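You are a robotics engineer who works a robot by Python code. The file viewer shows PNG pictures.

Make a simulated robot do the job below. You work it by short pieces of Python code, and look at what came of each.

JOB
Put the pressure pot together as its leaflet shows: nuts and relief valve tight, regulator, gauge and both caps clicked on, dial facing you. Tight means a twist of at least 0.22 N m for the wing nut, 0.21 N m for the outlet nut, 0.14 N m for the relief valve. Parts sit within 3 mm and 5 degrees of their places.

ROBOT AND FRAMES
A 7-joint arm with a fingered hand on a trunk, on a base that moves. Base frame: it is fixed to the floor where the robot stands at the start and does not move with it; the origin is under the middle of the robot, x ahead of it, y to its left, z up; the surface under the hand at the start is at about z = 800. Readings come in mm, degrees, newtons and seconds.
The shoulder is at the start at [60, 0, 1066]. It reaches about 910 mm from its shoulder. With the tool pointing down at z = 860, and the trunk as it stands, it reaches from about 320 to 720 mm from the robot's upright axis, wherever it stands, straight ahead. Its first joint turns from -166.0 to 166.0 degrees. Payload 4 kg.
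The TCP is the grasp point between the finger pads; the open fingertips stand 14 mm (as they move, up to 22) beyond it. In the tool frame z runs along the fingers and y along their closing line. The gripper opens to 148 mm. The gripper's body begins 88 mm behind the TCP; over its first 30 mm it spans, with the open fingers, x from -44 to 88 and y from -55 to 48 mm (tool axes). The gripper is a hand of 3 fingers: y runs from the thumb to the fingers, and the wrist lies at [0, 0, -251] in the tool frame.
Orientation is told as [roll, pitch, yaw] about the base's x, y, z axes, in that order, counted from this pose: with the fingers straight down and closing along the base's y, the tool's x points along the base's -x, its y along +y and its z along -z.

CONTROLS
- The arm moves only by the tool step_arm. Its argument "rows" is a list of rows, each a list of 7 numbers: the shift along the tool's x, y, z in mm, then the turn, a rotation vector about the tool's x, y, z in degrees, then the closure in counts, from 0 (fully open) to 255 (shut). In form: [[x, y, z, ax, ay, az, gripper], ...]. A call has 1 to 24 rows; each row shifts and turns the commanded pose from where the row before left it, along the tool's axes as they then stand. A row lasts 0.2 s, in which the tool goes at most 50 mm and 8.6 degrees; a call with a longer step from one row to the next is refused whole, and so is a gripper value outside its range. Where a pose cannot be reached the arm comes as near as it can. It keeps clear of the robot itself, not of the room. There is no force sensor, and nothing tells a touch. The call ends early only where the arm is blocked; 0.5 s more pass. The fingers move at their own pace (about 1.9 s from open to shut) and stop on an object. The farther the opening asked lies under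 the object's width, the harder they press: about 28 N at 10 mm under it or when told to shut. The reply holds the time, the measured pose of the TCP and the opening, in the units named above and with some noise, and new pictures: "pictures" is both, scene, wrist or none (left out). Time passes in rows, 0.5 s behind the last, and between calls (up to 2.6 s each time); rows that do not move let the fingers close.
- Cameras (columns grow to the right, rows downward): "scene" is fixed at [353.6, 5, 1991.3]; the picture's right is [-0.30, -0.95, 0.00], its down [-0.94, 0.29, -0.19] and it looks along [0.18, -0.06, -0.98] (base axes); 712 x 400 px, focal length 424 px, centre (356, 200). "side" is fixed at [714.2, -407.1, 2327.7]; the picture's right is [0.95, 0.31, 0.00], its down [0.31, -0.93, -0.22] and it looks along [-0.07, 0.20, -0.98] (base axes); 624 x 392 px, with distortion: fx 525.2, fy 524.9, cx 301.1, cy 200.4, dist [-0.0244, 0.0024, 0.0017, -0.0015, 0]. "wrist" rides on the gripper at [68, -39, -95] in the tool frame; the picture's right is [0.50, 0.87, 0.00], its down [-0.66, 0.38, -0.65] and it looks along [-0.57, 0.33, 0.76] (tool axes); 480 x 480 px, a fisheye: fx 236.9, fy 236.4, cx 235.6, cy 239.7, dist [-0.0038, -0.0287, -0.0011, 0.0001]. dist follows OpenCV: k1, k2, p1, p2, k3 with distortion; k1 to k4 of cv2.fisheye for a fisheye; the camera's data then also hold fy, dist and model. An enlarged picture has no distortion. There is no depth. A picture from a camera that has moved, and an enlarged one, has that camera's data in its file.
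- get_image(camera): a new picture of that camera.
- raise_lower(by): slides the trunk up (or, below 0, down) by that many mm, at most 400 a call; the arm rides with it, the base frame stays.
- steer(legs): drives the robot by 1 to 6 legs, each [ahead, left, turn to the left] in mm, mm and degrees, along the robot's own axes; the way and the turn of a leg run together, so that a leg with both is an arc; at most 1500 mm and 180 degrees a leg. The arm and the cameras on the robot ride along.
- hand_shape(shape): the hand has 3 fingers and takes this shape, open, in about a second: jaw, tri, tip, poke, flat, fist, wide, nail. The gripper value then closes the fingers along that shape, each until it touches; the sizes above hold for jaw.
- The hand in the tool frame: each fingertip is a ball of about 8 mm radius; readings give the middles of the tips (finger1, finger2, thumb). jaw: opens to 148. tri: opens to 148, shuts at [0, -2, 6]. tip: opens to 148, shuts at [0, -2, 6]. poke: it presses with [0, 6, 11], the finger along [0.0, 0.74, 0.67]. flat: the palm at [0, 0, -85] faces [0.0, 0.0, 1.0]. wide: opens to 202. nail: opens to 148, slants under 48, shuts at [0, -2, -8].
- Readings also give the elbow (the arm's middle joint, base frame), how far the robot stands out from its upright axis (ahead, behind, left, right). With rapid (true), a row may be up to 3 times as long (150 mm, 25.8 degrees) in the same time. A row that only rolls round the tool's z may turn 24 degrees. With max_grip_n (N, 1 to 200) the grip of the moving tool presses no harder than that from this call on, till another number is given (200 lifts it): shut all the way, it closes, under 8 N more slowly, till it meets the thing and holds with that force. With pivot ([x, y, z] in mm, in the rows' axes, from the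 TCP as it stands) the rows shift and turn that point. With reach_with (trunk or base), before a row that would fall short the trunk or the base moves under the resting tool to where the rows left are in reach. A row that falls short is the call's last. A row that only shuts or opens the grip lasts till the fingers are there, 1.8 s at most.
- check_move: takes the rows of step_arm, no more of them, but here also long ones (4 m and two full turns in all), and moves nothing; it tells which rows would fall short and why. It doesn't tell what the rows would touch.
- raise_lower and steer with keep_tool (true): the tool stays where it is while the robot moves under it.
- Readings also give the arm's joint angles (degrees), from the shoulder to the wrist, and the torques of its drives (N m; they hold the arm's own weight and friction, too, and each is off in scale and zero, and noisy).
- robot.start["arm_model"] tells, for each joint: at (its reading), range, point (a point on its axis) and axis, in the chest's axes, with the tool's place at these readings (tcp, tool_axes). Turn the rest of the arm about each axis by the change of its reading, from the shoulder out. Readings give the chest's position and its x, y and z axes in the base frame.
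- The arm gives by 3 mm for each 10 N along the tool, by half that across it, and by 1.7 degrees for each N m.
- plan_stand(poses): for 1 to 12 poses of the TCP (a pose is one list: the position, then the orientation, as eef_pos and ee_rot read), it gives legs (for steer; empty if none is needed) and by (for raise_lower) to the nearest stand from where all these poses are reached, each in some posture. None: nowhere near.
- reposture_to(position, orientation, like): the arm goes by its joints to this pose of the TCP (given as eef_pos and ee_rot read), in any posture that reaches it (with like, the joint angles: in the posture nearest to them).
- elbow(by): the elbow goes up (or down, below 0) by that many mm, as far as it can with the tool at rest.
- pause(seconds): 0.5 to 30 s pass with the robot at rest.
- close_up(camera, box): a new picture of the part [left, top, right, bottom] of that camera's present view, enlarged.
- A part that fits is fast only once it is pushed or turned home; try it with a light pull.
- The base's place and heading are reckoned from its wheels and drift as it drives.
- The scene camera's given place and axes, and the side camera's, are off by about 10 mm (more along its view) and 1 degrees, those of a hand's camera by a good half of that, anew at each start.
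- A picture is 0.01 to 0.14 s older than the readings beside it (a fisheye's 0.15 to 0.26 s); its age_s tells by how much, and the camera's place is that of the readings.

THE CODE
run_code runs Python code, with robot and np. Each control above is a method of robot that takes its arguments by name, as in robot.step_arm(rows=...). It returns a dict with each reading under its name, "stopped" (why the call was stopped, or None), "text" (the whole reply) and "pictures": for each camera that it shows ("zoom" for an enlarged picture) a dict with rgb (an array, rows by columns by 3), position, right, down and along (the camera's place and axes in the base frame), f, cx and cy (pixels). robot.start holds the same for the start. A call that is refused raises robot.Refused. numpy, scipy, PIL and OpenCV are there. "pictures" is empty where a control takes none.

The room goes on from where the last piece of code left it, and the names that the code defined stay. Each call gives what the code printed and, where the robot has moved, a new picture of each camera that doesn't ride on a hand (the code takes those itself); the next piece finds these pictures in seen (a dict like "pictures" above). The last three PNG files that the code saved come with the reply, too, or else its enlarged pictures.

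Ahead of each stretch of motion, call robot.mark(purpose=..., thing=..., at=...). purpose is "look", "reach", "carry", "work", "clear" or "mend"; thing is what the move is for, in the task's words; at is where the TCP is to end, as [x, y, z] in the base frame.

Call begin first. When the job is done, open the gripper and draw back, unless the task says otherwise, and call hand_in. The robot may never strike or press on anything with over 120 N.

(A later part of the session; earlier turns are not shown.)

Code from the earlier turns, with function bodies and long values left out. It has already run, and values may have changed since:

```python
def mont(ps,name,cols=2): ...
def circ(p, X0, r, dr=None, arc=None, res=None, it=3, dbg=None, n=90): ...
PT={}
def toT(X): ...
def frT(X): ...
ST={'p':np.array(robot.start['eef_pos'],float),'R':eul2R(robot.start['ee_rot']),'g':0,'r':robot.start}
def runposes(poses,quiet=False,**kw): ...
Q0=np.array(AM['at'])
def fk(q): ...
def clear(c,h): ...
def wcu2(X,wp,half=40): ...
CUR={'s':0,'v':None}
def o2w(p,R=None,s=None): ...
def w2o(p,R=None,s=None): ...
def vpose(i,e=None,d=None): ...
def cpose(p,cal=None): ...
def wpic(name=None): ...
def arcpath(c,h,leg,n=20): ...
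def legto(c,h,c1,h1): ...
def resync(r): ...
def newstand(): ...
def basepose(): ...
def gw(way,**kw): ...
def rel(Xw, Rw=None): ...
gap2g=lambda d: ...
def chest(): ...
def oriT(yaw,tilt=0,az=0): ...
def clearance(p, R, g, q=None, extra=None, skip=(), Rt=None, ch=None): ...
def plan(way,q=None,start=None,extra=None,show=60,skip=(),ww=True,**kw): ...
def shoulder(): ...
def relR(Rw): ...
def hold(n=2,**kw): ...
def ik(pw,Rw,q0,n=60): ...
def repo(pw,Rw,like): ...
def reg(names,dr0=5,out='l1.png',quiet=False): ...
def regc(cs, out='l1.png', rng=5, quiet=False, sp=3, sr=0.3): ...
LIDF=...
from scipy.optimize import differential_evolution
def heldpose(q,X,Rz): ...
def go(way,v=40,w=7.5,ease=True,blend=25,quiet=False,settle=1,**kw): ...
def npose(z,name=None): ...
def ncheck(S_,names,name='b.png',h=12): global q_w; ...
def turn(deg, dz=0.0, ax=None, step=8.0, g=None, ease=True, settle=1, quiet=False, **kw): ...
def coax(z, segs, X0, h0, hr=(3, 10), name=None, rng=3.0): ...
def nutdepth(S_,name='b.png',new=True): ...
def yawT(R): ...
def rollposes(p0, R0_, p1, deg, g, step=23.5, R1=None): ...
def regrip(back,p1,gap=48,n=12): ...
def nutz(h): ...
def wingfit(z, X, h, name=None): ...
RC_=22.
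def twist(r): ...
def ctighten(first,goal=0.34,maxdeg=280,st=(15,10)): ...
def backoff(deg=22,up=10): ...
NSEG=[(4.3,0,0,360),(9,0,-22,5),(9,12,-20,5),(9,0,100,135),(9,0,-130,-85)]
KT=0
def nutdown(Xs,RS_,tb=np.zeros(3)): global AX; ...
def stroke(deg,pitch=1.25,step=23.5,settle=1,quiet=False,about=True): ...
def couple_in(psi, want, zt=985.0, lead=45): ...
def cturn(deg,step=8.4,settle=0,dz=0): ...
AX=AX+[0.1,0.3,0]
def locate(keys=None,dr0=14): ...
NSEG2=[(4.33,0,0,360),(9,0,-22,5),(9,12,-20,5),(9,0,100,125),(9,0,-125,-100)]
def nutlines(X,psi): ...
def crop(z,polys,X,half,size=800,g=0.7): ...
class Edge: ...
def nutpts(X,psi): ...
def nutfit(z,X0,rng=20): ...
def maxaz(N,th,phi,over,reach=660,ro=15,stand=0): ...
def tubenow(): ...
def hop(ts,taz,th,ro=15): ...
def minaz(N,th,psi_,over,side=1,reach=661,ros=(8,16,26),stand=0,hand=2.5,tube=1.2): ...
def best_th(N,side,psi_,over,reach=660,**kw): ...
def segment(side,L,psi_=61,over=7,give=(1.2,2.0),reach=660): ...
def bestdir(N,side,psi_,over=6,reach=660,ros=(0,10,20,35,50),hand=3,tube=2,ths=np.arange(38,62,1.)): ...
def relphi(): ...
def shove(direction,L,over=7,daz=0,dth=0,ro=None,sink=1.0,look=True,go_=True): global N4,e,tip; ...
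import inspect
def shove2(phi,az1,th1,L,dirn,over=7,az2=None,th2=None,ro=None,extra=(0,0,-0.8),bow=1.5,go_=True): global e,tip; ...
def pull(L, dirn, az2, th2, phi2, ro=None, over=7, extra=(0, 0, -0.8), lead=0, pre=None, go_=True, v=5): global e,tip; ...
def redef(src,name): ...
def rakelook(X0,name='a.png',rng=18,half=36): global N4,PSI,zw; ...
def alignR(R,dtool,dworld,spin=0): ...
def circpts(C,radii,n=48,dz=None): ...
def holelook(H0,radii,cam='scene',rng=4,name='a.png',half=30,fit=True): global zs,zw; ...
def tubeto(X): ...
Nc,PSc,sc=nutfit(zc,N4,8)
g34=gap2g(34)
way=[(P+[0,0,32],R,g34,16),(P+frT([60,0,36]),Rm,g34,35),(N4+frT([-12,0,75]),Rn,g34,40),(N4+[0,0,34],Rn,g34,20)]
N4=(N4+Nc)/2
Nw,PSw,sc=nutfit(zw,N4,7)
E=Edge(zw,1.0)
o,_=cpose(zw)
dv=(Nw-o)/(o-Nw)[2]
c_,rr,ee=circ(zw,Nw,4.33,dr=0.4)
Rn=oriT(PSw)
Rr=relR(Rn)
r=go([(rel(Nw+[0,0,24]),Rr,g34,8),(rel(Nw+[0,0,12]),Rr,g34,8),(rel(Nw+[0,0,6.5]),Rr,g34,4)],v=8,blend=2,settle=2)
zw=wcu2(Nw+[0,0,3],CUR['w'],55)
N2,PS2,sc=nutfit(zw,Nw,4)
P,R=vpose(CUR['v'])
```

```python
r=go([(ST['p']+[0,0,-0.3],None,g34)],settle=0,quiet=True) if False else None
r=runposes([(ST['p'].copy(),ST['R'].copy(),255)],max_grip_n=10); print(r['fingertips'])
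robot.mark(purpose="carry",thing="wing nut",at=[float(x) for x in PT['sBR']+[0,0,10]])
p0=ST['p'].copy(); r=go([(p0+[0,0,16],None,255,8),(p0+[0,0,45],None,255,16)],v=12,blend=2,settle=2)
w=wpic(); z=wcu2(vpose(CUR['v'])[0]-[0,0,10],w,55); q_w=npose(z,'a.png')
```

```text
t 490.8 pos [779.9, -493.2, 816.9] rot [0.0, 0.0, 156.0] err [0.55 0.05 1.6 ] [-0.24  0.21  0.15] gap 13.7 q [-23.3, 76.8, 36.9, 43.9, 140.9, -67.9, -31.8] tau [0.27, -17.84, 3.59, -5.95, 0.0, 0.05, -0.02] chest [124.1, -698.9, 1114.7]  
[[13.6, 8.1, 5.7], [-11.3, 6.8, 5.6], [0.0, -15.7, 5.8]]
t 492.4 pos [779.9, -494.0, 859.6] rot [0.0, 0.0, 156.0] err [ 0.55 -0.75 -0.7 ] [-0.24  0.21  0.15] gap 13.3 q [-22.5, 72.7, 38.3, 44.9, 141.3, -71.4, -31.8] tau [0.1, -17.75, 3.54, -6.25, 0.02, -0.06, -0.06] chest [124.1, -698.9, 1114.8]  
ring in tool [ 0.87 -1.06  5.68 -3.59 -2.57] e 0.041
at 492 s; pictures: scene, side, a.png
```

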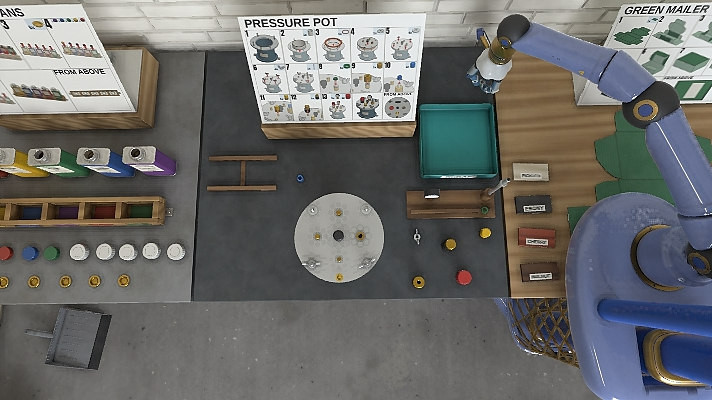

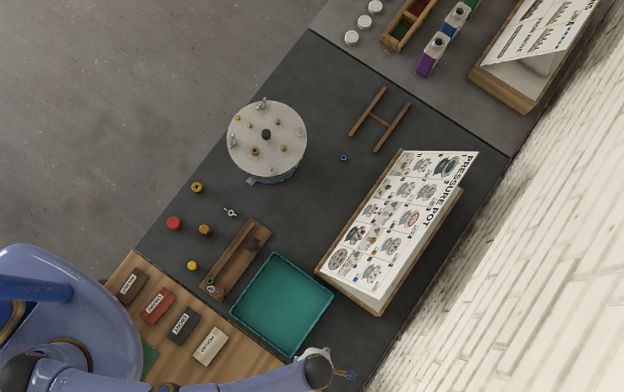

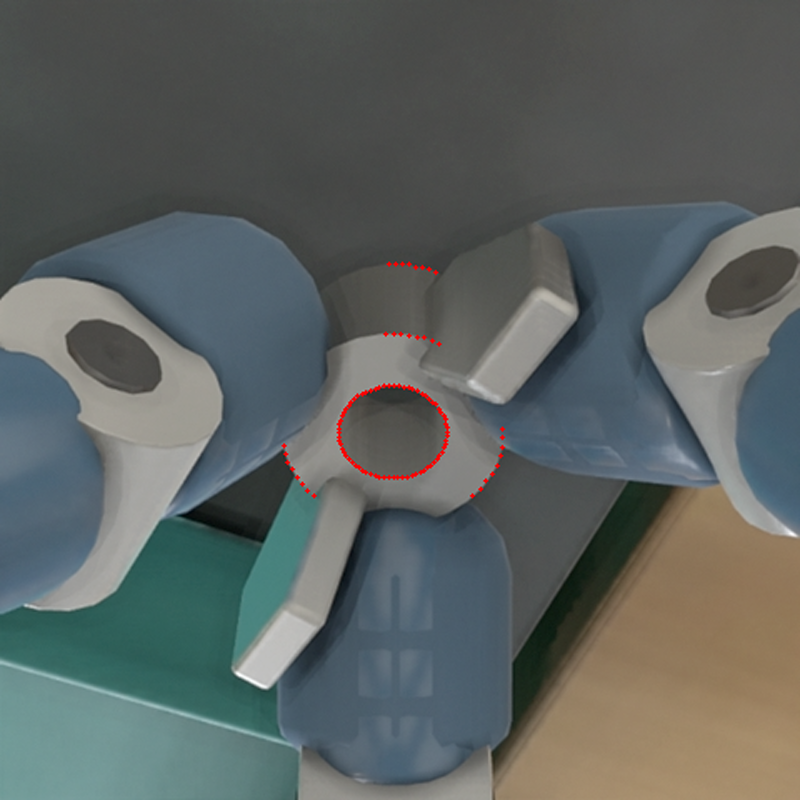

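```python
bp=basepose(); print(bp)
pts=[((215,-650),0.5),((90,-660),0),((10,-500),0),((15,-130),10),((55,98),45)]
c,h=bp[0].copy(),bp[1]; LEGS_=[]
for c1,h1 in pts:
    lg=legto(c,h,c1,h1); LEGS_.append(lg); print(np.round(lg,1),np.min([clear(*x) for x in arcpath(c,h,lg)],0).round(1)); c,h=np.array(c1,float),h1
P,R=o2w(ST['p'],ST['R'])
way=[(frT([870,-275,925]),R,255,30),(frT([703,-406,1030]),oriT(165),255,40)]
ps,Q=plan(way); print(gw(way,check=True))
```

```text
(array([ 322.35, -636.51]), np.float64(0.5138655001999664))
[-107.5  -12.5   -0. ] [ -3.6 469.8  61. ]
[-125.    -9.5   -0.5] [ 13.9 505.1 168.3]
[-80. 160.   0.] [ 69.5 449.9 294. ]
[ 37.3 368.6  10. ] [ 38.  169.4 353.5]
[143.  186.7  35. ] [ 35.8  84.6 249.6]
Traceback (most recent call last):
  File "code330", line 8, in <module>
    ps,Q=plan(way); print(gw(way,check=True))
         ~~~~^^^^^
  File "code57", line 48, in plan
    for n,v in clearance(*o2w(p,R),g,q_,extra,skip).items():
               ~~~~~~~~~^^^^^^^^^^^^^^^^^^^^^^^^^^^
  File "code57", line 43, in clearance
    d=f(P)-rad; out[n]=(round(float(d.min()),1),nm[d.argmin()])
      ~^^^
  File "code249", line 4, in <lambda>
    OBST['tent']=lambda P:np.min([dconvex(P,[(765,888),(765,897),(917,1157),(924,1153),(772,888)],-49,372),dbox(P,[765,-49,880],[964,372,891.5]),dconvex(P,[(770,888),(880,1080),(964,891)],lg-4,372)],0)
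                                                                                                                                                                                            ~~^~
TypeError: unsupported operand type(s) for -: 'list' and 'int'
at 492 s; pictures: none, as the robot has not moved
```

```python
lg=40.0
print([np.round(clear(*x)[0],1) for x in arcpath(bp[0],bp[1],LEGS_[0],8)])
ps,Q=plan(way); print(gw(way,check=True))
```

```text
[np.float64(-3.6), np.float64(-1.2), np.float64(1.3), np.float64(1.5), np.float64(4.0), np.float64(6.5), np.float64(9.0), np.float64(11.5), np.float64(13.9)]
rows 10 q end [  8.  18.  50. 112. 164. -57. -24.] qmin [-21.  18.  39.  49. 142. -70. -30.] qmax [  8.  70.  50. 112. 164. -57. -20.] {'table': (59.7, 'f2tip', 0), 'tray': (42.0, 'f2tip', 0)}
every row is in reach
fingertips at the last pose, as now bent (base frame): [[562.0, -598.0, 1025.0], [542.0, -584.0, 1026.0], [562.0, -571.0, 1025.0]]
at 492 s; pictures: scene, side
```

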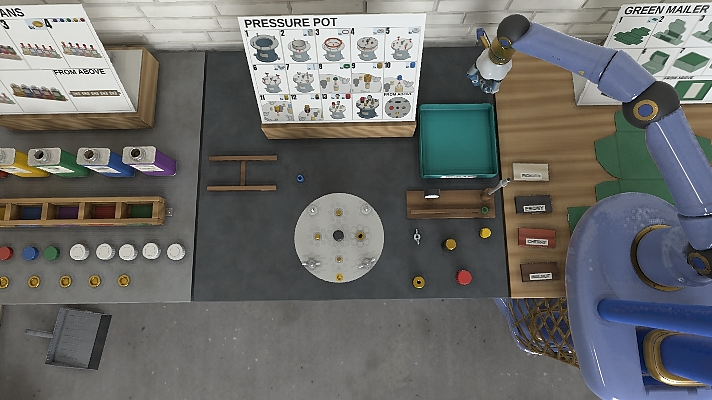

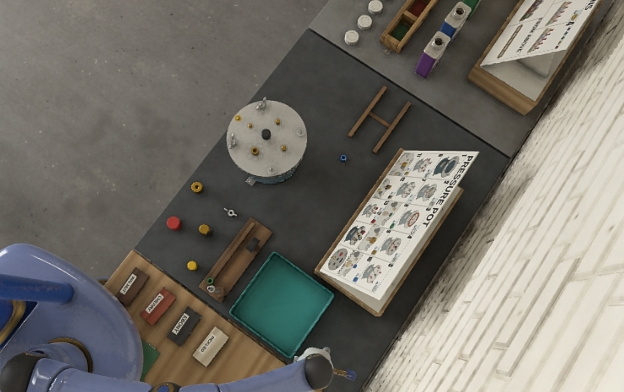

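```python
way=[(frT([870,-275,925]),R,255,30),(frT([725,-390,1030]),oriT(165),255,40)]
r=gw(way,v=40,w=6,blend=25,settle=0,quiet=True); print(r['joint angles'],r['trunk travel left (down, up)'])
up=r['trunk travel left (down, up)'][1]
r=robot.raise_lower(by=float(up)-2); resync(r); print(r['trunk travel left (down, up)'])
r=robot.steer(legs=LEGS_[:2]); print(r['stopped'],r['robot x, y, heading']); resync(r); print(basepose())
```

```text
[15.3, 30.1, 65.6, 106.4, 149.0, -63.7, -12.5] [-549.0, 41.0]
t 495.9 pos [580.4, -575.5, 1069.7] rot [0.2, -0.2, 149.0] err [0. 0. 0.] [0. 0. 0.] gap 13.4 q [15.2, 30.5, 65.5, 106.2, 149.1, -63.9, -12.8] tau [0.87, -9.28, 4.49, -6.58, 0.08, -0.05, -0.05] chest [124.4, -699.0, 1152.3]  
[-588.0, 2.0]
None [-105.8, -659.5, -16.1]
t 498.2 pos [354.3, -534.7, 1069.6] rot [0.1, 0.0, 148.5] err [0. 0. 0.] [0. 0. 0.] gap 13.2 q [15.2, 30.4, 65.5, 106.2, 149.1, -63.9, -12.8] tau [0.45, -9.23, 4.12, -5.96, -0.04, 0.14, -0.01] chest [-103.9, -656.1, 1153.0]  
(array([  91.46, -658.96]), np.float64(0.11483436670841114))
at 498 s; pictures: scene, side
```

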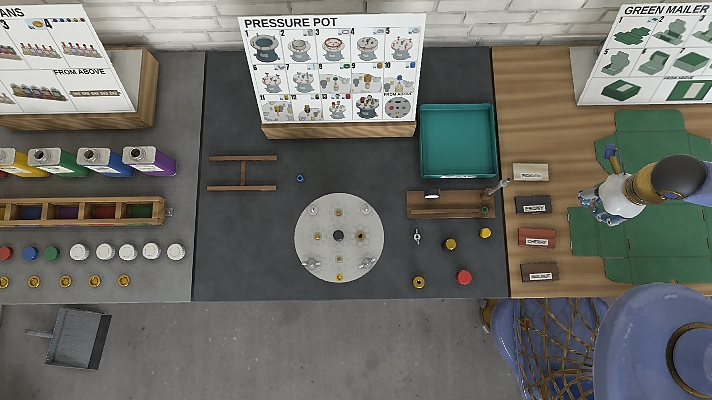

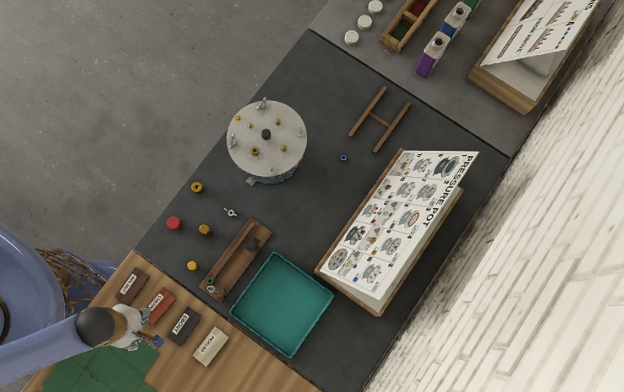

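```python
bp=basepose(); c,h=bp[0].copy(),bp[1]; L2=[]
for c1,h1 in pts[2:]:
    l_=legto(c,h,c1,h1); L2.append(l_); c,h=np.array(c1,float),h1
r=robot.steer(legs=L2); print(r['stopped'],r['robot x, y, heading']); resync(r); newstand(); print(basepose())
locate(); print(toT(shoulder()))
```

```text
None [76.8, 78.7, 28.4]
t 504.3 pos [314.2, 487.9, 1069.6] rot [0.3, 0.0, -166.8] err [0. 0. 0.] [0. 0. 0.] gap 13.1 q [15.1, 30.4, 65.5, 106.1, 149.1, -64.0, -12.8] tau [0.67, -9.3, 4.41, -5.95, 0.08, 0.15, -0.05] chest [73.1, 80.6, 1153.2]  
(array([56.1 , 97.88]), np.float64(44.72553901868589))
scene 0 [-1.1  1.   0. ] 2.34 0.06
scene 1 [ 12.4 -11.9   0. ] 2.35 0.21
scene 2 [-0.9  0.5  0. ] 2.62 0.07
side 0 [ 1.8 14.4  0. ] 2.06 0.2
side 1 [-1.2  0.3  0. ] 2.97 0.05
side 2 [-6.6  8.4  0. ] 2.01 0.31
side 3 [13.5 11.5  0. ] 1.09 0.12
[-0.06 -0.17  0.06  0.17  0.03] (array([55.16, 97.64]), np.float64(45.060098061078264))
[  97.54  140.12 1153.21]
at 504 s; pictures: scene, side, 1454_zoom.png, 1455_zoom.png, 1456_zoom.png
```

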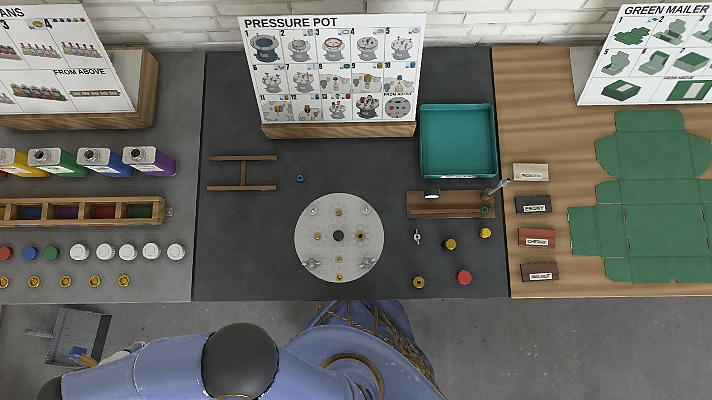

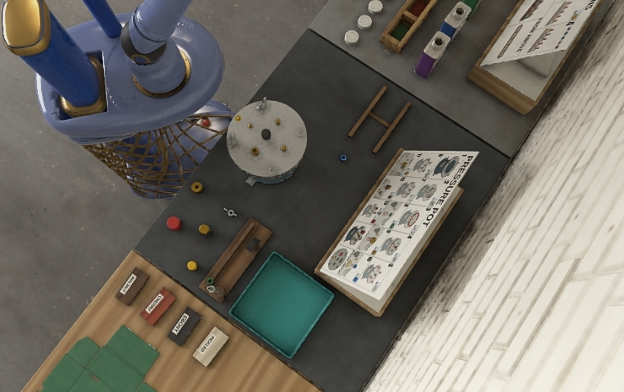

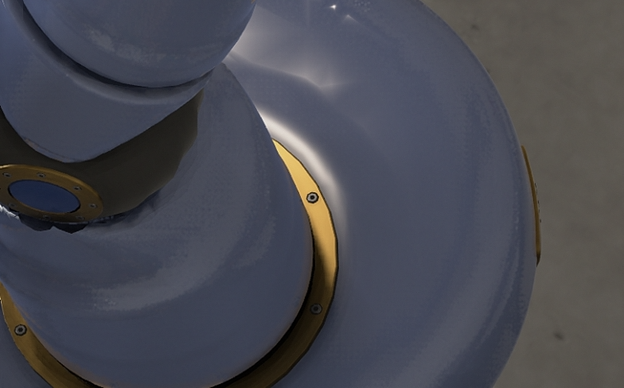

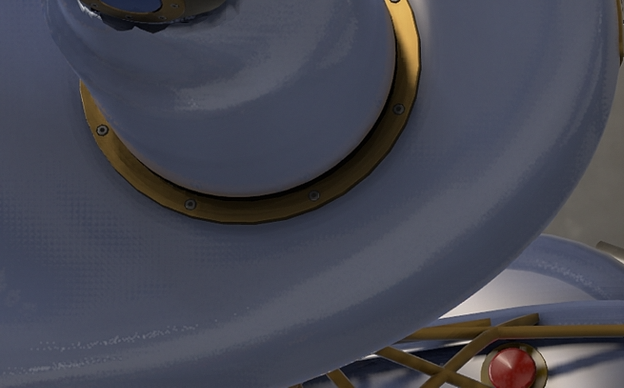

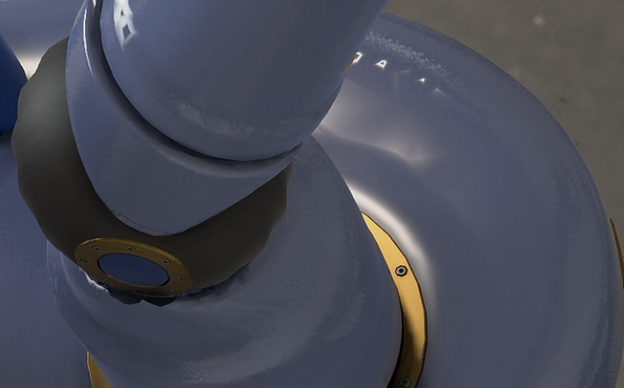

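```python
print({k:toT(PT[k]).round(1) for k in ('sBR','sBL','sFL','sFR','P','R','G','V','K','Y')}, Q0, list(LIDF))
S_=PT['sBR']; q0=np.array(ST['r']['joint angles'])
def jpath(q0,q1,n=24,g=255,extra=None):
    cp,cR=o2w(*chest()); best={}; Ps=[]
    for t in np.linspace(0,1,n+1):
        q=q0+(q1-q0)*t; p,R_,_,_=fk(q); pw=cp+cR@p; Ps.append(pw)
        for nme,v in clearance(pw,cR@R_,g,q,extra).items():
            if nme not in best or v[0]<best[nme][0]: best[nme]=v+(round(t,2),)
    Ps=np.array(Ps); d=(Ps[-1]-Ps[0]); d/=np.linalg.norm(d); dev=np.linalg.norm(np.cross(Ps-Ps[0],d),axis=1).max()
    print('dev %.0f zmin %.0f'%(dev,Ps[:,2].min()),'mid',toT(Ps[n//2]).round(),{k:v for k,v in best.items() if v[0]<120})
for yaw in (60,70):
    for like in ([50,10,0,105,0,70,-160],[70,15,25,105,-10,70,-160],[30,15,-25,105,10,70,-160]):
        q1,e=ik(S_+[0,0,60],oriT(yaw),like); print(yaw,q1.round(),e); jpath(q0,q1)
```

```text
{'sBR': array([513.5,  90. , 985.5]), 'sBL': array([513.6, 223. , 985.5]), 'sFL': array([380.7, 223.1, 985.5]), 'sFR': array([380.6,  90.1, 985.5]), 'P': array([446.1, 104.7, 979.8]), 'R': array([446.5, 208.8, 978.8]), 'G': array([504.5, 156.7, 978.8]), 'V': array([391.5, 156.8, 974.3]), 'K': array([446.5, 156.8, 998.3]), 'Y': array([348.5, 157.8, 961.3])} [   7.29  -15.52  -40.16  103.69   -9.94   88.32 -136.11] ['P', 'Po', 'Y', 'rim', 'wFR', 'sBL', 'sBR', 'sFR', 'sFL', 'wBR', 'wBL', 'wFL']
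60 [  51.   18.   -1.  109.    1.   53. -157.] 0.002362922127730491
dev 330 zmin 1044 mid [ 579.  547. 1128.] {'pot': (58.2, 'f1tip', np.float64(0.96)), 'studs': (46.2, 'f1tip', np.float64(1.0))}
60 [  70.   19.   22.  109.   -9.   53. -149.] 0.0025476793161650236
dev 337 zmin 1046 mid [ 572.  556. 1153.] {'pot': (58.7, 'f1tip', np.float64(0.96)), 'studs': (46.2, 'f2tip', np.float64(1.0))}
60 [  31.   19.  -24.  109.   10.   54. -166.] 0.0023744062777905093
dev 323 zmin 1041 mid [ 583.  536. 1099.] {'pot': (57.4, 'f1tip', np.float64(0.96)), 'studs': (46.2, 'f1tip', np.float64(1.0))}
70 [  52.   18.    0.  109.   -0.   53. -167.] 0.0024732432298037537
dev 331 zmin 1045 mid [ 578.  547. 1130.] {'pot': (58.7, 'f1tip', np.float64(0.96)), 'studs': (46.2, 'f1tip', np.float64(1.0))}
70 [  72.   19.   24.  109.  -10.   53. -159.] 0.0022276036993556392
dev 337 zmin 1046 mid [ 572.  557. 1155.] {'pot': (59.1, 'f1tip', np.float64(0.96)), 'studs': (46.2, 'f1tip', np.float64(1.0))}
70 [  39.   19.  -15.  109.    6.   53. -172.] 0.00018906269931913655
dev 326 zmin 1043 mid [ 581.  541. 1111.] {'pot': (58.2, 'f1tip', np.float64(0.96)), 'studs': (46.2, 'f1tip', np.float64(1.0))}
at 504 s; pictures: none, as the robot has not moved
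```

```python
robot.mark(purpose="carry",thing="wing nut",at=[float(x) for x in w2o(S_+[0,0,10])])
try:
    r=repo(S_+[0,0,100],oriT(66),[60,18,10,107,-4,55,-160])
except robot.Refused as ex: print(ex)
```

```text
it found no way there; nothing moved
at 504 s; pictures: scene, side
```

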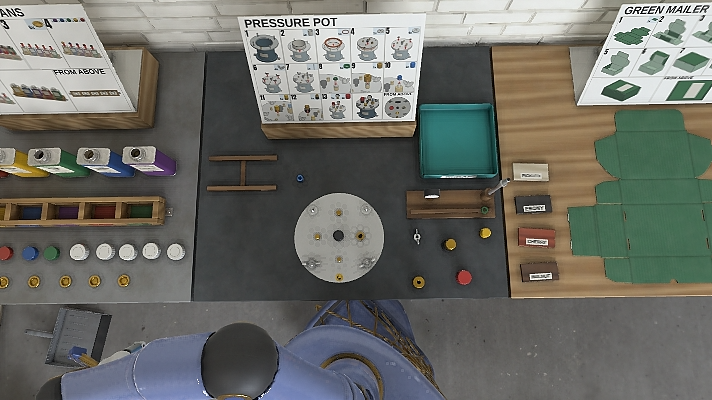

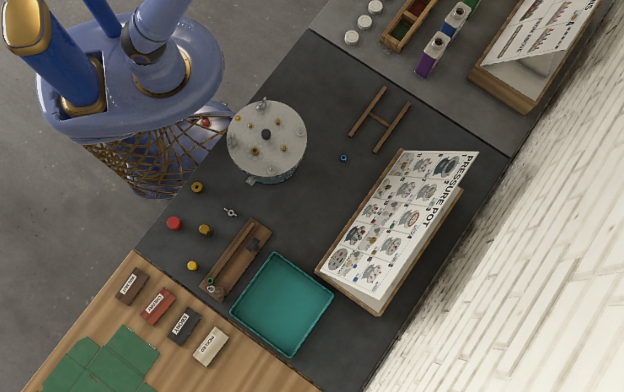

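```python
RS_=oriT(264)
Ph,Rh=heldpose(q_w,S_+[0,0,12+12],RS_)
way=[(frT([330,480,1075]),oriT(225),255,48),(frT([470,290,1070]),oriT(245),255,48),(Ph+frT([0,15,30]),Rh,255,40),(Ph,Rh,255,14)]
ps,Q=plan(way,v=48,w=7,blend=60); print(gw(way,check=True))
```

```text
rows 17 q end [ 103.   40.   68.  111.  137.  -60. -144.] qmin [  19.   28.   66.  107.  137.  -64. -144.] qmax [104.  40.  75. 113. 150. -60. -18.] {'pot': (39.9, 'f1tip', 16), 'studs': (15.9, 'thtip', 16)}
every row is in reach
fingertips at the last pose, as now bent (base frame): [[522.0, -49.0, 1008.0], [512.0, -70.0, 1009.0], [497.0, -52.0, 1008.0]]
at 504 s; pictures: scene, side
```

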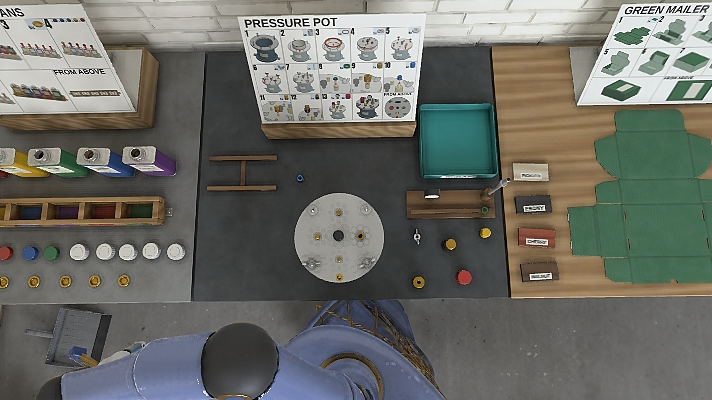

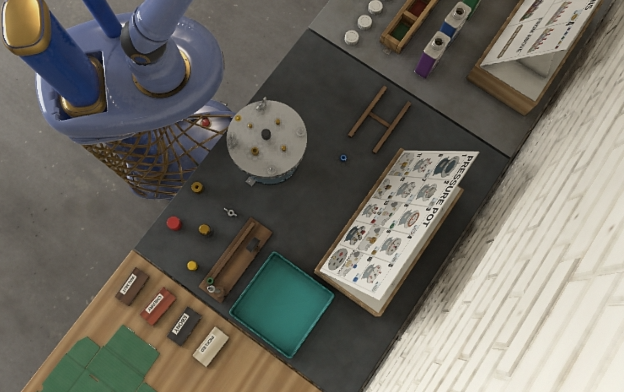

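```python
print(KT); RS_=oriT(278); Ph,Rh=heldpose(q_w,S_+[0,0,12+10],RS_)
way=[(frT([330,480,1075]),oriT(228),255,48),(frT([470,290,1070]),oriT(252),255,48),(Ph+frT([0,15,30]),Rh,255,40),(Ph,Rh,255,14)]
r=gw(way,v=48,w=7,blend=60,settle=2)
tb=ncheck(S_,['P','Po','rim','wBR','sBL','wBL'])
```

```text
0
t 508.8 pos [511.1, -57.5, 1010.9] rot [0.0, -0.1, -98.7] err [-0.2   0.58 -2.32] [-0.1   0.01 -0.18] gap 13.1 q [108.5, 56.1, 83.8, 111.4, 120.5, -73.4, -146.4] tau [0.19, -10.68, 7.27, -3.85, 0.06, 0.04, -0.01] chest [73.3, 80.5, 1153.2]  
view err [-1.06 -0.61  2.13  0.   -0.55  0.32] actual-cmd [-1.26 -0.03 -0.19] [(5.53, 47, 0.02, 0.02), (9.45, 29, -0.02, 0.03), (110, 72, 0.11, 0.23), (11.5, 29, 0.23, 0.26), (3.0, 47, -0.01, 0.05), (11.5, 29, 0.08, 0.25)]
ring in tool [ 1.22 -1.69  5.39 -2.98 -1.1 ] e 0.037
top - stud [-1.78  0.42 22.09] bottom - stud [-1.09  0.07 10.11] axis [ 3.3  -1.65]
at 509 s; pictures: scene, side, l1.png, b.png
```

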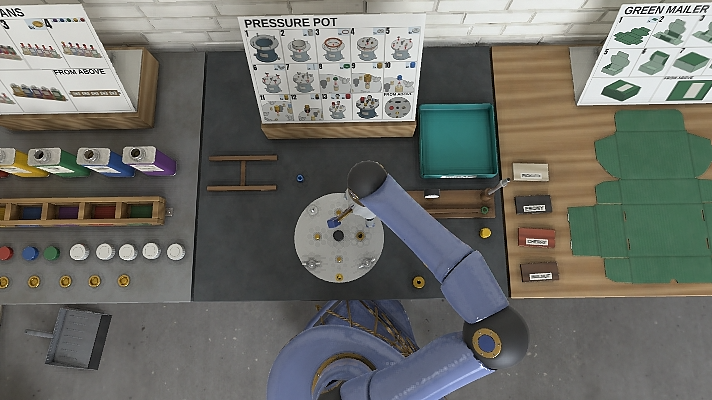

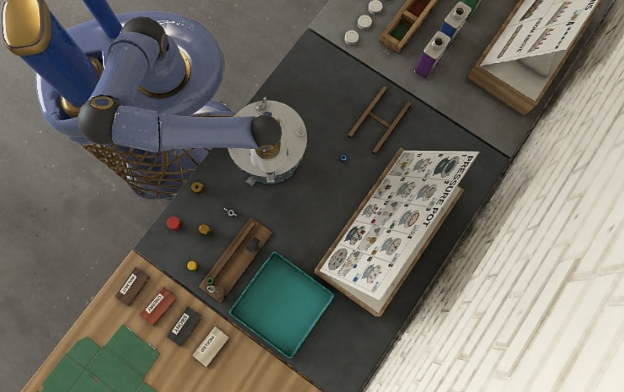

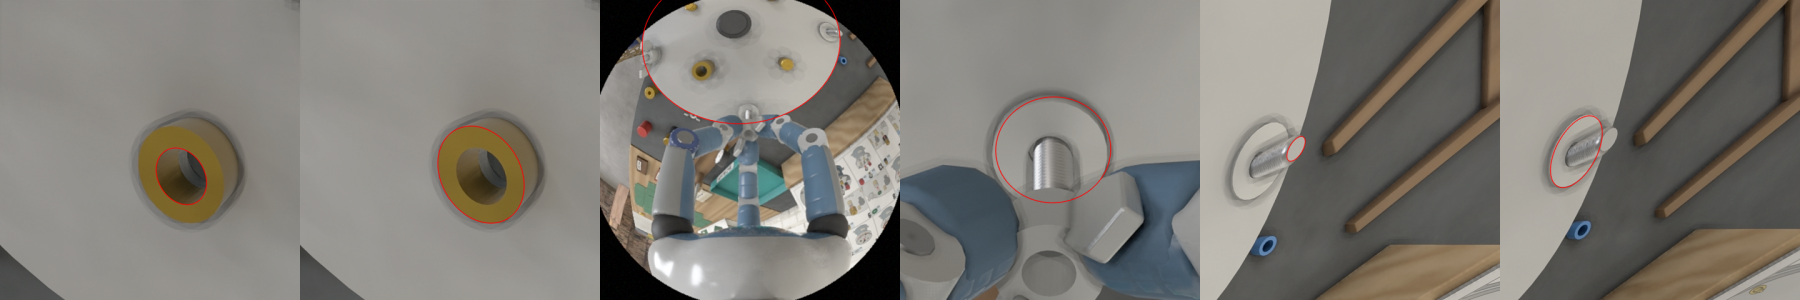

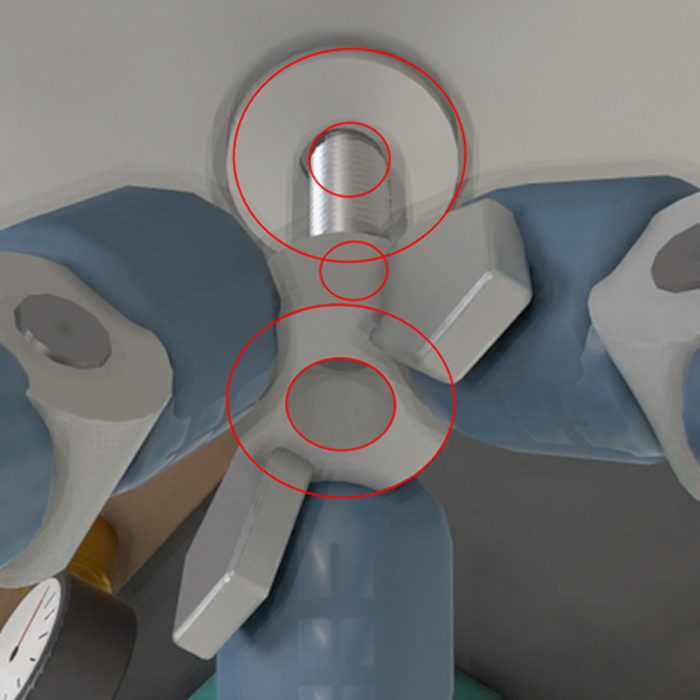

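```python
ok=nutdown(S_,RS_,np.array([0.69,-0.35,0])); print(ok,AX)
X,h=nutdepth(S_)
```

```text
t 510.3 pos [511.8, -59.6, 999.5] rot [-0.5, 0.0, -98.7] err [-0.63 -1.45  0.39] [-0.02 -0.04 -0.05] gap 13.1 q [107.4, 57.2, 82.0, 111.3, 119.3, -72.6, -146.0] tau [0.23, -10.64, 7.54, -3.51, 0.11, 0.14, -0.01] chest [73.2, 80.4, 1153.2]  
t 511.6 pos [510.5, -58.6, 986.7] rot [-0.5, 0.0, -98.7] err [-2.63 -0.1   1.19] [-0.02 -0.04 -0.05] gap 13.1 q [106.8, 58.0, 80.5, 111.8, 118.0, -71.4, -145.4] tau [-1.0, -9.64, 6.93, -2.66, 0.7, 0.76, -0.01] chest [72.7, 80.2, 1153.3]  
[[12.6, 7.2, 5.0], [-11.8, 5.6, 5.3], [0.0, -15.7, 5.8]]
True [511.63 -57.04 985.72]
stud in view [-0.61 -1.54 -1.04] stands out 4.39 gap to washer 4.81
at 512 s; pictures: scene, side, b.png
```

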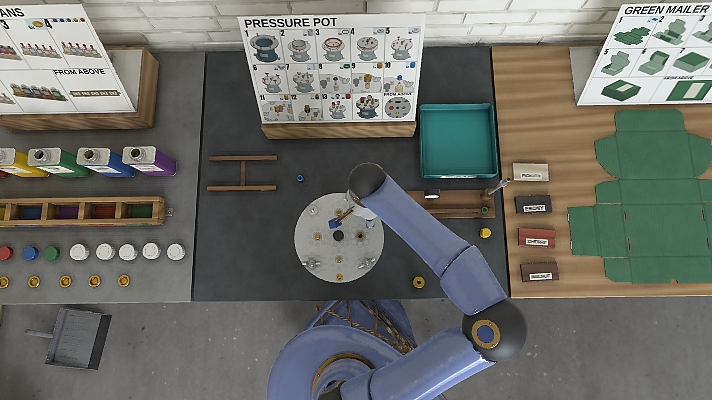

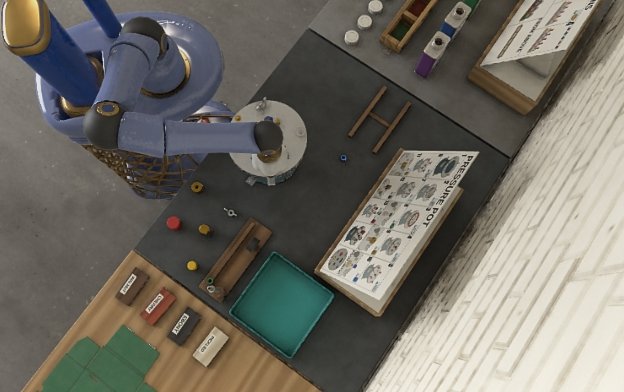

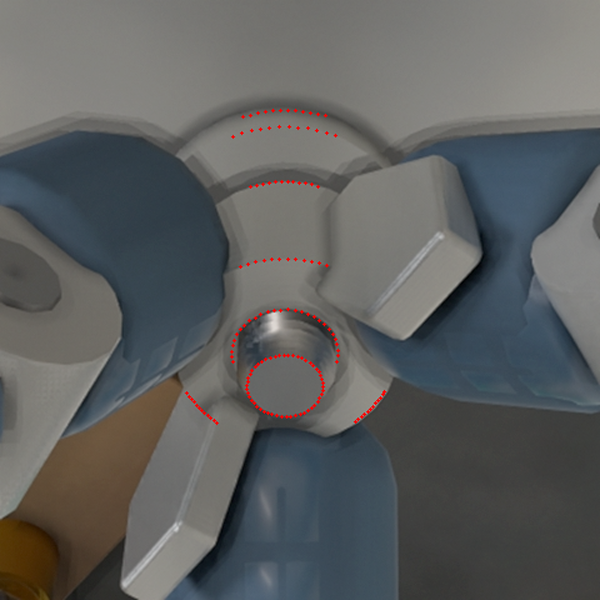

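```python
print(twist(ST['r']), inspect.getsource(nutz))
def stroke2(deg,shift=(0,0,0),pitch=1.25,step=23.5,settle=1,quiet=False):
    global AX
    AX=np.array(AX)+shift; p0=ST['p']+shift; R0_=ST['R'].copy(); ps=rollposes(p0,R0_,p0-[0,0,pitch*deg/360],-deg,ST['g'],step); ax=np.array([AX[0],AX[1],0]); o=(p0-ax)*[1,1,0]
    ps=[(ax+(R@R0_.T)@o+[0,0,p[2]],R,g) for p,R,g in ps]
    return runposes(ps+[ps[-1]]*settle,quiet)
robot.mark(purpose="work",thing="wing nut (back right)",at=[float(x) for x in ST['p']])
r=stroke2(305,shift=np.array([-1.3,0,0]),settle=2); print(twist(r),r['fingertips'])
X,h=nutdepth(S_)
```

```text
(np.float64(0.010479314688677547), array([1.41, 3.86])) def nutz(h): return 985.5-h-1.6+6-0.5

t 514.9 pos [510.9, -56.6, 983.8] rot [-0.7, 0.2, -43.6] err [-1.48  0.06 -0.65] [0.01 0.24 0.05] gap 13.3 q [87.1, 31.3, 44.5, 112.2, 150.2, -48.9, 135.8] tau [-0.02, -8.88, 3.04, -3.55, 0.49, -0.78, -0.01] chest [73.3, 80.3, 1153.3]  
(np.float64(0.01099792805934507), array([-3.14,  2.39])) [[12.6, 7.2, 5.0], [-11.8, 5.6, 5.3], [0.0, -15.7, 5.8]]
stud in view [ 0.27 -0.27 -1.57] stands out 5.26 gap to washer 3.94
at 515 s; pictures: scene, side, b.png
```

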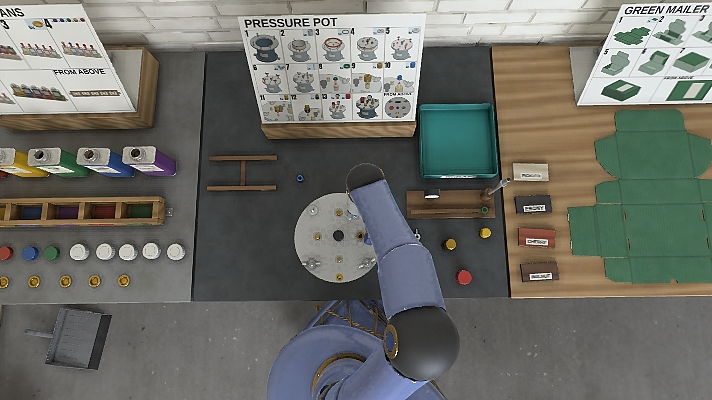

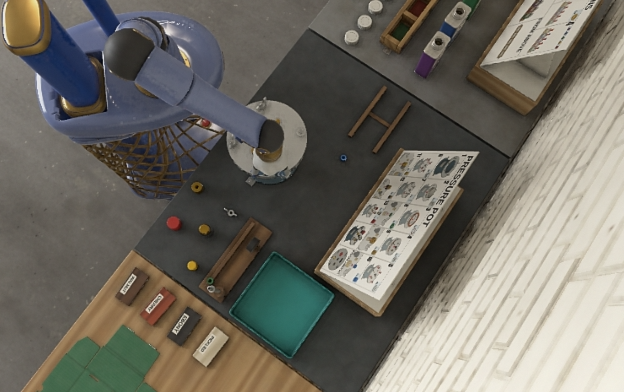

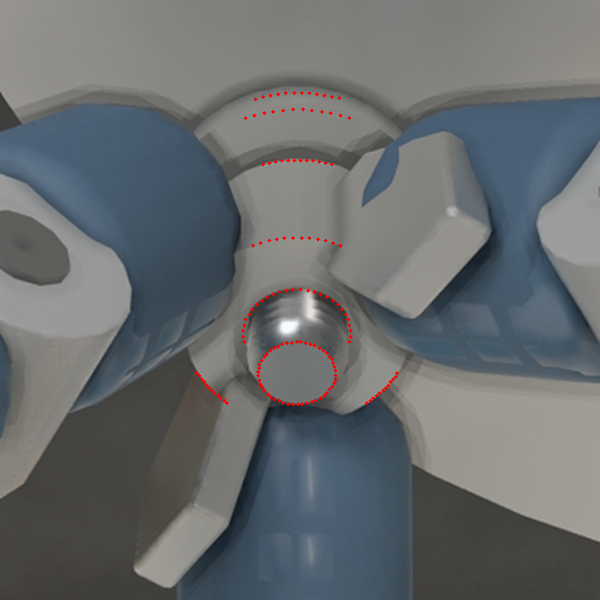

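```python
print(w2o(S_),w2o(X)-[0.5,0,0],AX)
def nutz2(h): return 985.5-h+5.7
AX[:2]=(AX[:2]+(w2o(X)-[0.5,0,0])[:2])/2
hh=h
for i in range(3):
    regrip(300,[AX[0],AX[1],nutz2(hh)],n=7); r=stroke(300,settle=1); print(twist(r)); hh+=1.04
    if i==0:
        r=hold(1,quiet=True); X,hh=nutdepth(S_); print(w2o(X)-[0.5,0,0])
        break
```

```text
[510.37 -57.07 985.53] [510.15 -57.34 983.96] [510.33 -57.04 985.72]
t 521.1 pos [509.0, -57.2, 984.5] rot [-0.2, 0.3, -103.7] err [-1.24 -0.01 -1.44] [ 0.34  0.12 -0.05] gap 13.4 q [108.7, 71.5, 90.9, 112.7, 107.8, -83.7, -134.6] tau [-0.25, -11.06, 8.83, -2.12, 0.12, 0.51, 0.0] chest [73.1, 80.3, 1152.7]  
[[14.8, 7.9, 5.8], [-12.6, 6.8, 7.2], [-0.4, -14.6, 6.2]]
t 524.3 pos [509.7, -58.9, 982.2] rot [0.2, 0.0, -44.1] err [-0.54 -1.71 -2.69] [ 0.14 -0.14 -0.45] gap 12.8 q [88.8, 31.4, 45.5, 113.1, 150.1, -47.8, 135.9] tau [-0.9, -10.38, 4.19, -5.14, 0.78, -0.16, -0.02] chest [73.2, 80.3, 1153.2]  
(np.float64(0.010138492482833135), array([-0.76,  4.13]))
stud in view [ 1.19 -0.9  -0.1 ] stands out 6.24 gap to washer 2.96
[511.07 -57.96 985.43]
at 525 s; pictures: scene, side, b.png
```

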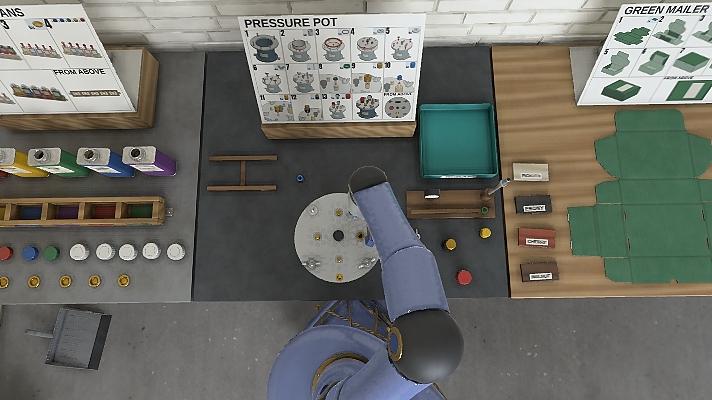

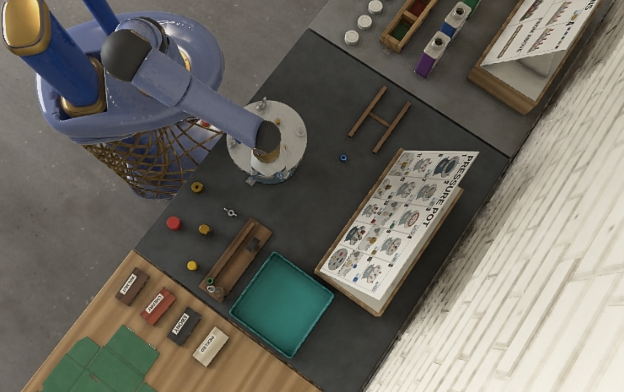

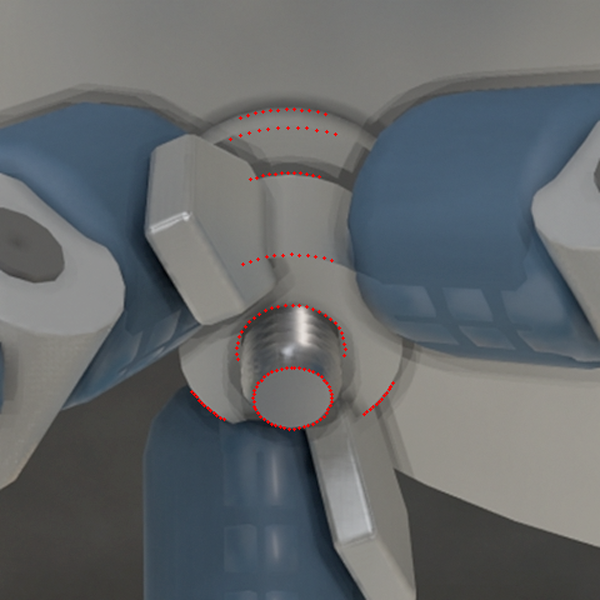

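```python
for i in range(2):
    regrip(300,[AX[0],AX[1],nutz2(hh)],n=7); r=stroke(300,settle=1); print(twist(r)); hh+=1.04
r=runposes([(ST['p'].copy(),ST['R'].copy(),gap2g(48))],quiet=True); r=hold(1)
X,hh=nutdepth(S_); z=wcu2(S_-[0,0,5],CUR['w'],55); psi=wingfit(z,X,hh,'a.png'); print('wings',psi,'yaw',yawT(ST['R']),w2o(X)-[0.5,0,0])
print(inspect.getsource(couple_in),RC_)
```

```text
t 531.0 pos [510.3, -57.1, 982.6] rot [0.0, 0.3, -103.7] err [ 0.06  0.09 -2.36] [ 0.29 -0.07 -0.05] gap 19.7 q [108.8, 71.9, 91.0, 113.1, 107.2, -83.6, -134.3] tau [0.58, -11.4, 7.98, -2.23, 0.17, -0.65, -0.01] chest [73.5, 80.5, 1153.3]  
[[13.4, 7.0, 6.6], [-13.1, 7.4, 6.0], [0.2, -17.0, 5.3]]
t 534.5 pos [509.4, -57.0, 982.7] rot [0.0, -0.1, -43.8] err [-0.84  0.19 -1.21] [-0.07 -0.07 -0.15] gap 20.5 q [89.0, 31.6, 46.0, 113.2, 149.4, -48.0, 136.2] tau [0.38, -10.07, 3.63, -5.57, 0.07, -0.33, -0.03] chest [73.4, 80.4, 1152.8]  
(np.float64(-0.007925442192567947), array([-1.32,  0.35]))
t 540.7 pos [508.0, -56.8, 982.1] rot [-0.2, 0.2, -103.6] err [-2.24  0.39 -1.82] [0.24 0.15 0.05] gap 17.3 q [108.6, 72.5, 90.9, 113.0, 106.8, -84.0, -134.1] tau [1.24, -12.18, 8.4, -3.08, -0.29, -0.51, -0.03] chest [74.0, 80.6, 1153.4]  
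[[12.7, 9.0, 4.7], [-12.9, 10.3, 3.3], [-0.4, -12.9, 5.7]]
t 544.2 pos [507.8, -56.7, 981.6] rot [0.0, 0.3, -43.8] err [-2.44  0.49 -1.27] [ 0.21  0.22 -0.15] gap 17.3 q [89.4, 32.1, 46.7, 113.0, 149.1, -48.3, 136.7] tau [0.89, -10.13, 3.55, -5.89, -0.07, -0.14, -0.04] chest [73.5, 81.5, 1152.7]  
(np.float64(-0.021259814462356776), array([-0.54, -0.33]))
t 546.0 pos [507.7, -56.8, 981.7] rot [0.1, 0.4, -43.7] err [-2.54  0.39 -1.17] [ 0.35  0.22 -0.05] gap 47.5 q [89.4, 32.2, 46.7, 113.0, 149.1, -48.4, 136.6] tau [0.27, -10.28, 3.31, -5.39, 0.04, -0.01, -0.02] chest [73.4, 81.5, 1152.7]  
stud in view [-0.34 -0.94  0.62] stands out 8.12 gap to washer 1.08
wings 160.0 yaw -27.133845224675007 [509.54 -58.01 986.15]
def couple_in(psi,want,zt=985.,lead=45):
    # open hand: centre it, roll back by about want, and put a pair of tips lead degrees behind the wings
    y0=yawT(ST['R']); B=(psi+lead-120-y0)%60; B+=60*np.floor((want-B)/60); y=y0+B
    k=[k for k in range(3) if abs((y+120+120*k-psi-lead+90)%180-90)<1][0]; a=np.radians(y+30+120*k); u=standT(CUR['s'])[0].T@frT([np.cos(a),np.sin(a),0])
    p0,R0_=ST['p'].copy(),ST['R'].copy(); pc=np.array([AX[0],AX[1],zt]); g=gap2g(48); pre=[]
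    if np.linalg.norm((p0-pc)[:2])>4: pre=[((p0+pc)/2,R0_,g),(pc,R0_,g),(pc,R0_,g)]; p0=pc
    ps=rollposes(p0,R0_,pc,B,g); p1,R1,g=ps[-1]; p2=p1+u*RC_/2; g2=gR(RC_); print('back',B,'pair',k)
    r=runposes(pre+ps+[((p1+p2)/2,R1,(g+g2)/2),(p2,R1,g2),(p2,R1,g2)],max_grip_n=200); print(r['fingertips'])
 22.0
at 546 s; pictures: scene, side, b.png, a.png
```

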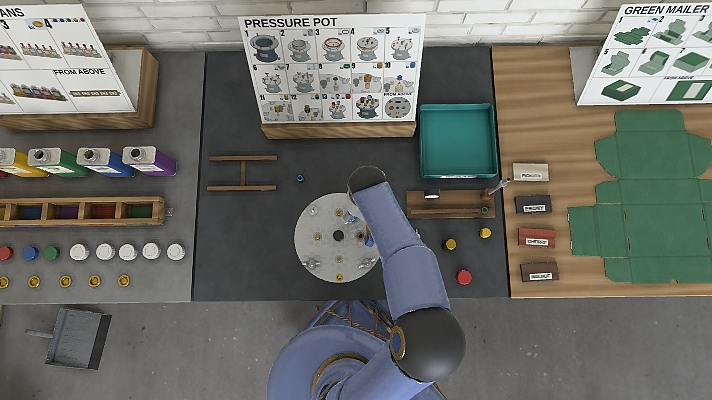

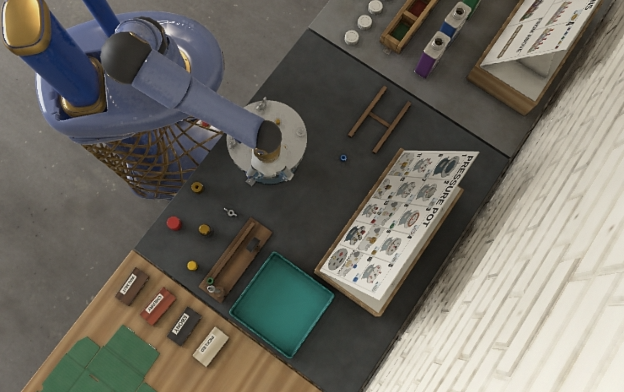

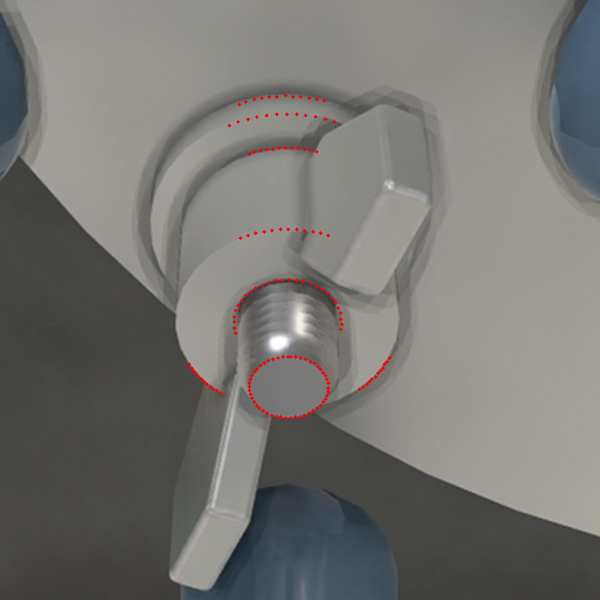

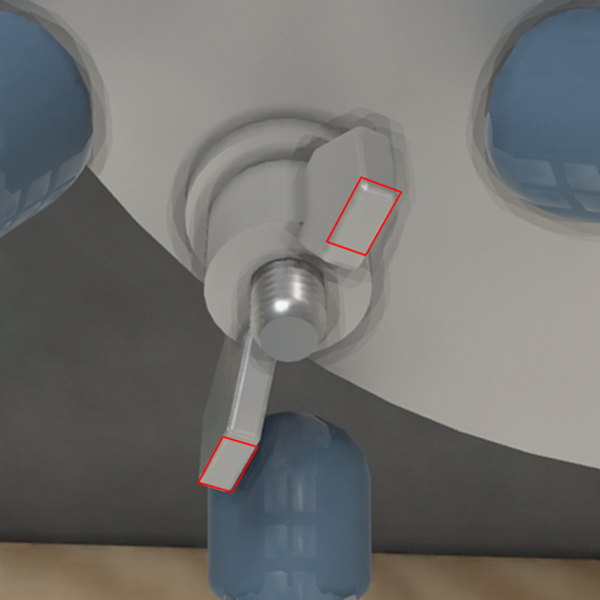

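```python
AX[:2]=[511.0,-57.6]
couple_in(psi,300,zt=985.3)
r=cturn(235,step=16,dz=0.6,settle=1); t,F=twist(r); print(t,F,r['joint angles'],r['fingertips'])
tot=ctighten(20,goal=0.36,maxdeg=85)
```

```text
back 292.13384522467504 pair 0
t 549.9 pos [511.8, -67.2, 983.2] rot [-0.1, 0.1, -111.5] err [-0.82  1.28 -2.1 ] [0.13 0.06 0.02] gap 28.0 q [109.2, 71.8, 90.6, 111.6, 107.4, -83.9, -128.3] tau [0.37, -11.83, 8.15, -2.2, 0.07, -0.25, -0.01] chest [73.5, 81.5, 1152.4]  
[[15.7, 10.1, 5.3], [-16.4, 10.0, 3.8], [-0.1, -20.2, 4.8]]
0.05974013268979549 [-2.58 -1.59] [96.6, 39.7, 60.1, 111.6, 137.6, -54.5, 89.7] [[19.9, 10.3, 6.7], [-17.3, 9.7, 5.2], [-0.1, -20.2, 4.8]]
20 twist 0.094 F [-2.2  0.5] tau7 0.09 yaw err -0.08 q7 106.0 [[19.9, 10.3, 6.7], [-17.3, 9.7, 5.2], [-0.1, -20.2, 4.8]]
35 twist 0.121 F [-4.   0.9] tau7 0.12 yaw err 0.02 q7 117.9 [[19.9, 10.3, 6.7], [-17.3, 9.7, 5.2], [-0.1, -20.2, 4.8]]
50 twist 0.095 F [-3.3  3.4] tau7 0.11 yaw err -0.08 q7 130.7 [[20.7, 10.4, 6.8], [-17.3, 9.7, 5.2], [-0.1, -20.2, 4.8]]
65 twist 0.184 F [-2.7  2.9] tau7 0.18 yaw err 0.02 q7 143.0 [[23.0, 10.4, 7.4], [-17.3, 9.7, 5.2], [-0.1, -20.2, 4.8]]
80 twist 0.211 F [-1.4  5.2] tau7 0.22 yaw err 0.22 q7 154.7 [[22.8, 9.8, 6.2], [-17.3, 9.7, 5.2], [-0.1, -20.2, 4.8]]
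at 558 s; pictures: scene, side
```

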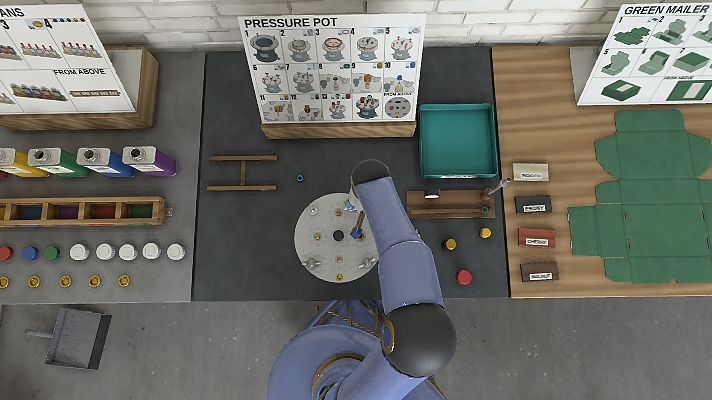

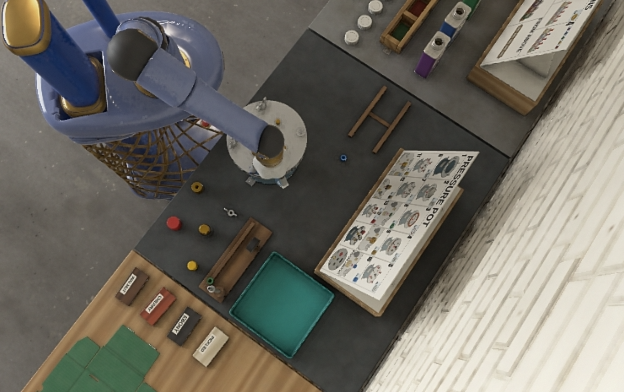

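```python
r=cturn(18,settle=1); t,F=twist(r); print(t,F,r['joint angles'],r['joint torques'][6],r['fingertips'],r["joints allow a turn about the tool's z of"])
wpic(); X,hh=nutdepth(S_,new=False); z=wcu2(S_-[0,0,5],CUR['w'],60); psi=wingfit(z,X,hh,'a.png'); print('wings',psi,'yaw',yawT(ST['R']))
```

```text
0.22606818025224332 [-1.74  8.09] [83.4, 30.3, 37.9, 110.4, 155.5, -47.7, 170.2] 0.23 [[24.5, 10.3, 6.5], [-17.3, 9.7, 5.2], [-0.1, -20.2, 4.8]] [0.0, -360.0]
stud in view [ 0.35 -1.53 -0.81] stands out 9.17 gap to washer 0.03
wings 33.0 yaw -67.99999999999993
at 559 s; pictures: scene, side, b.png, a.png
```

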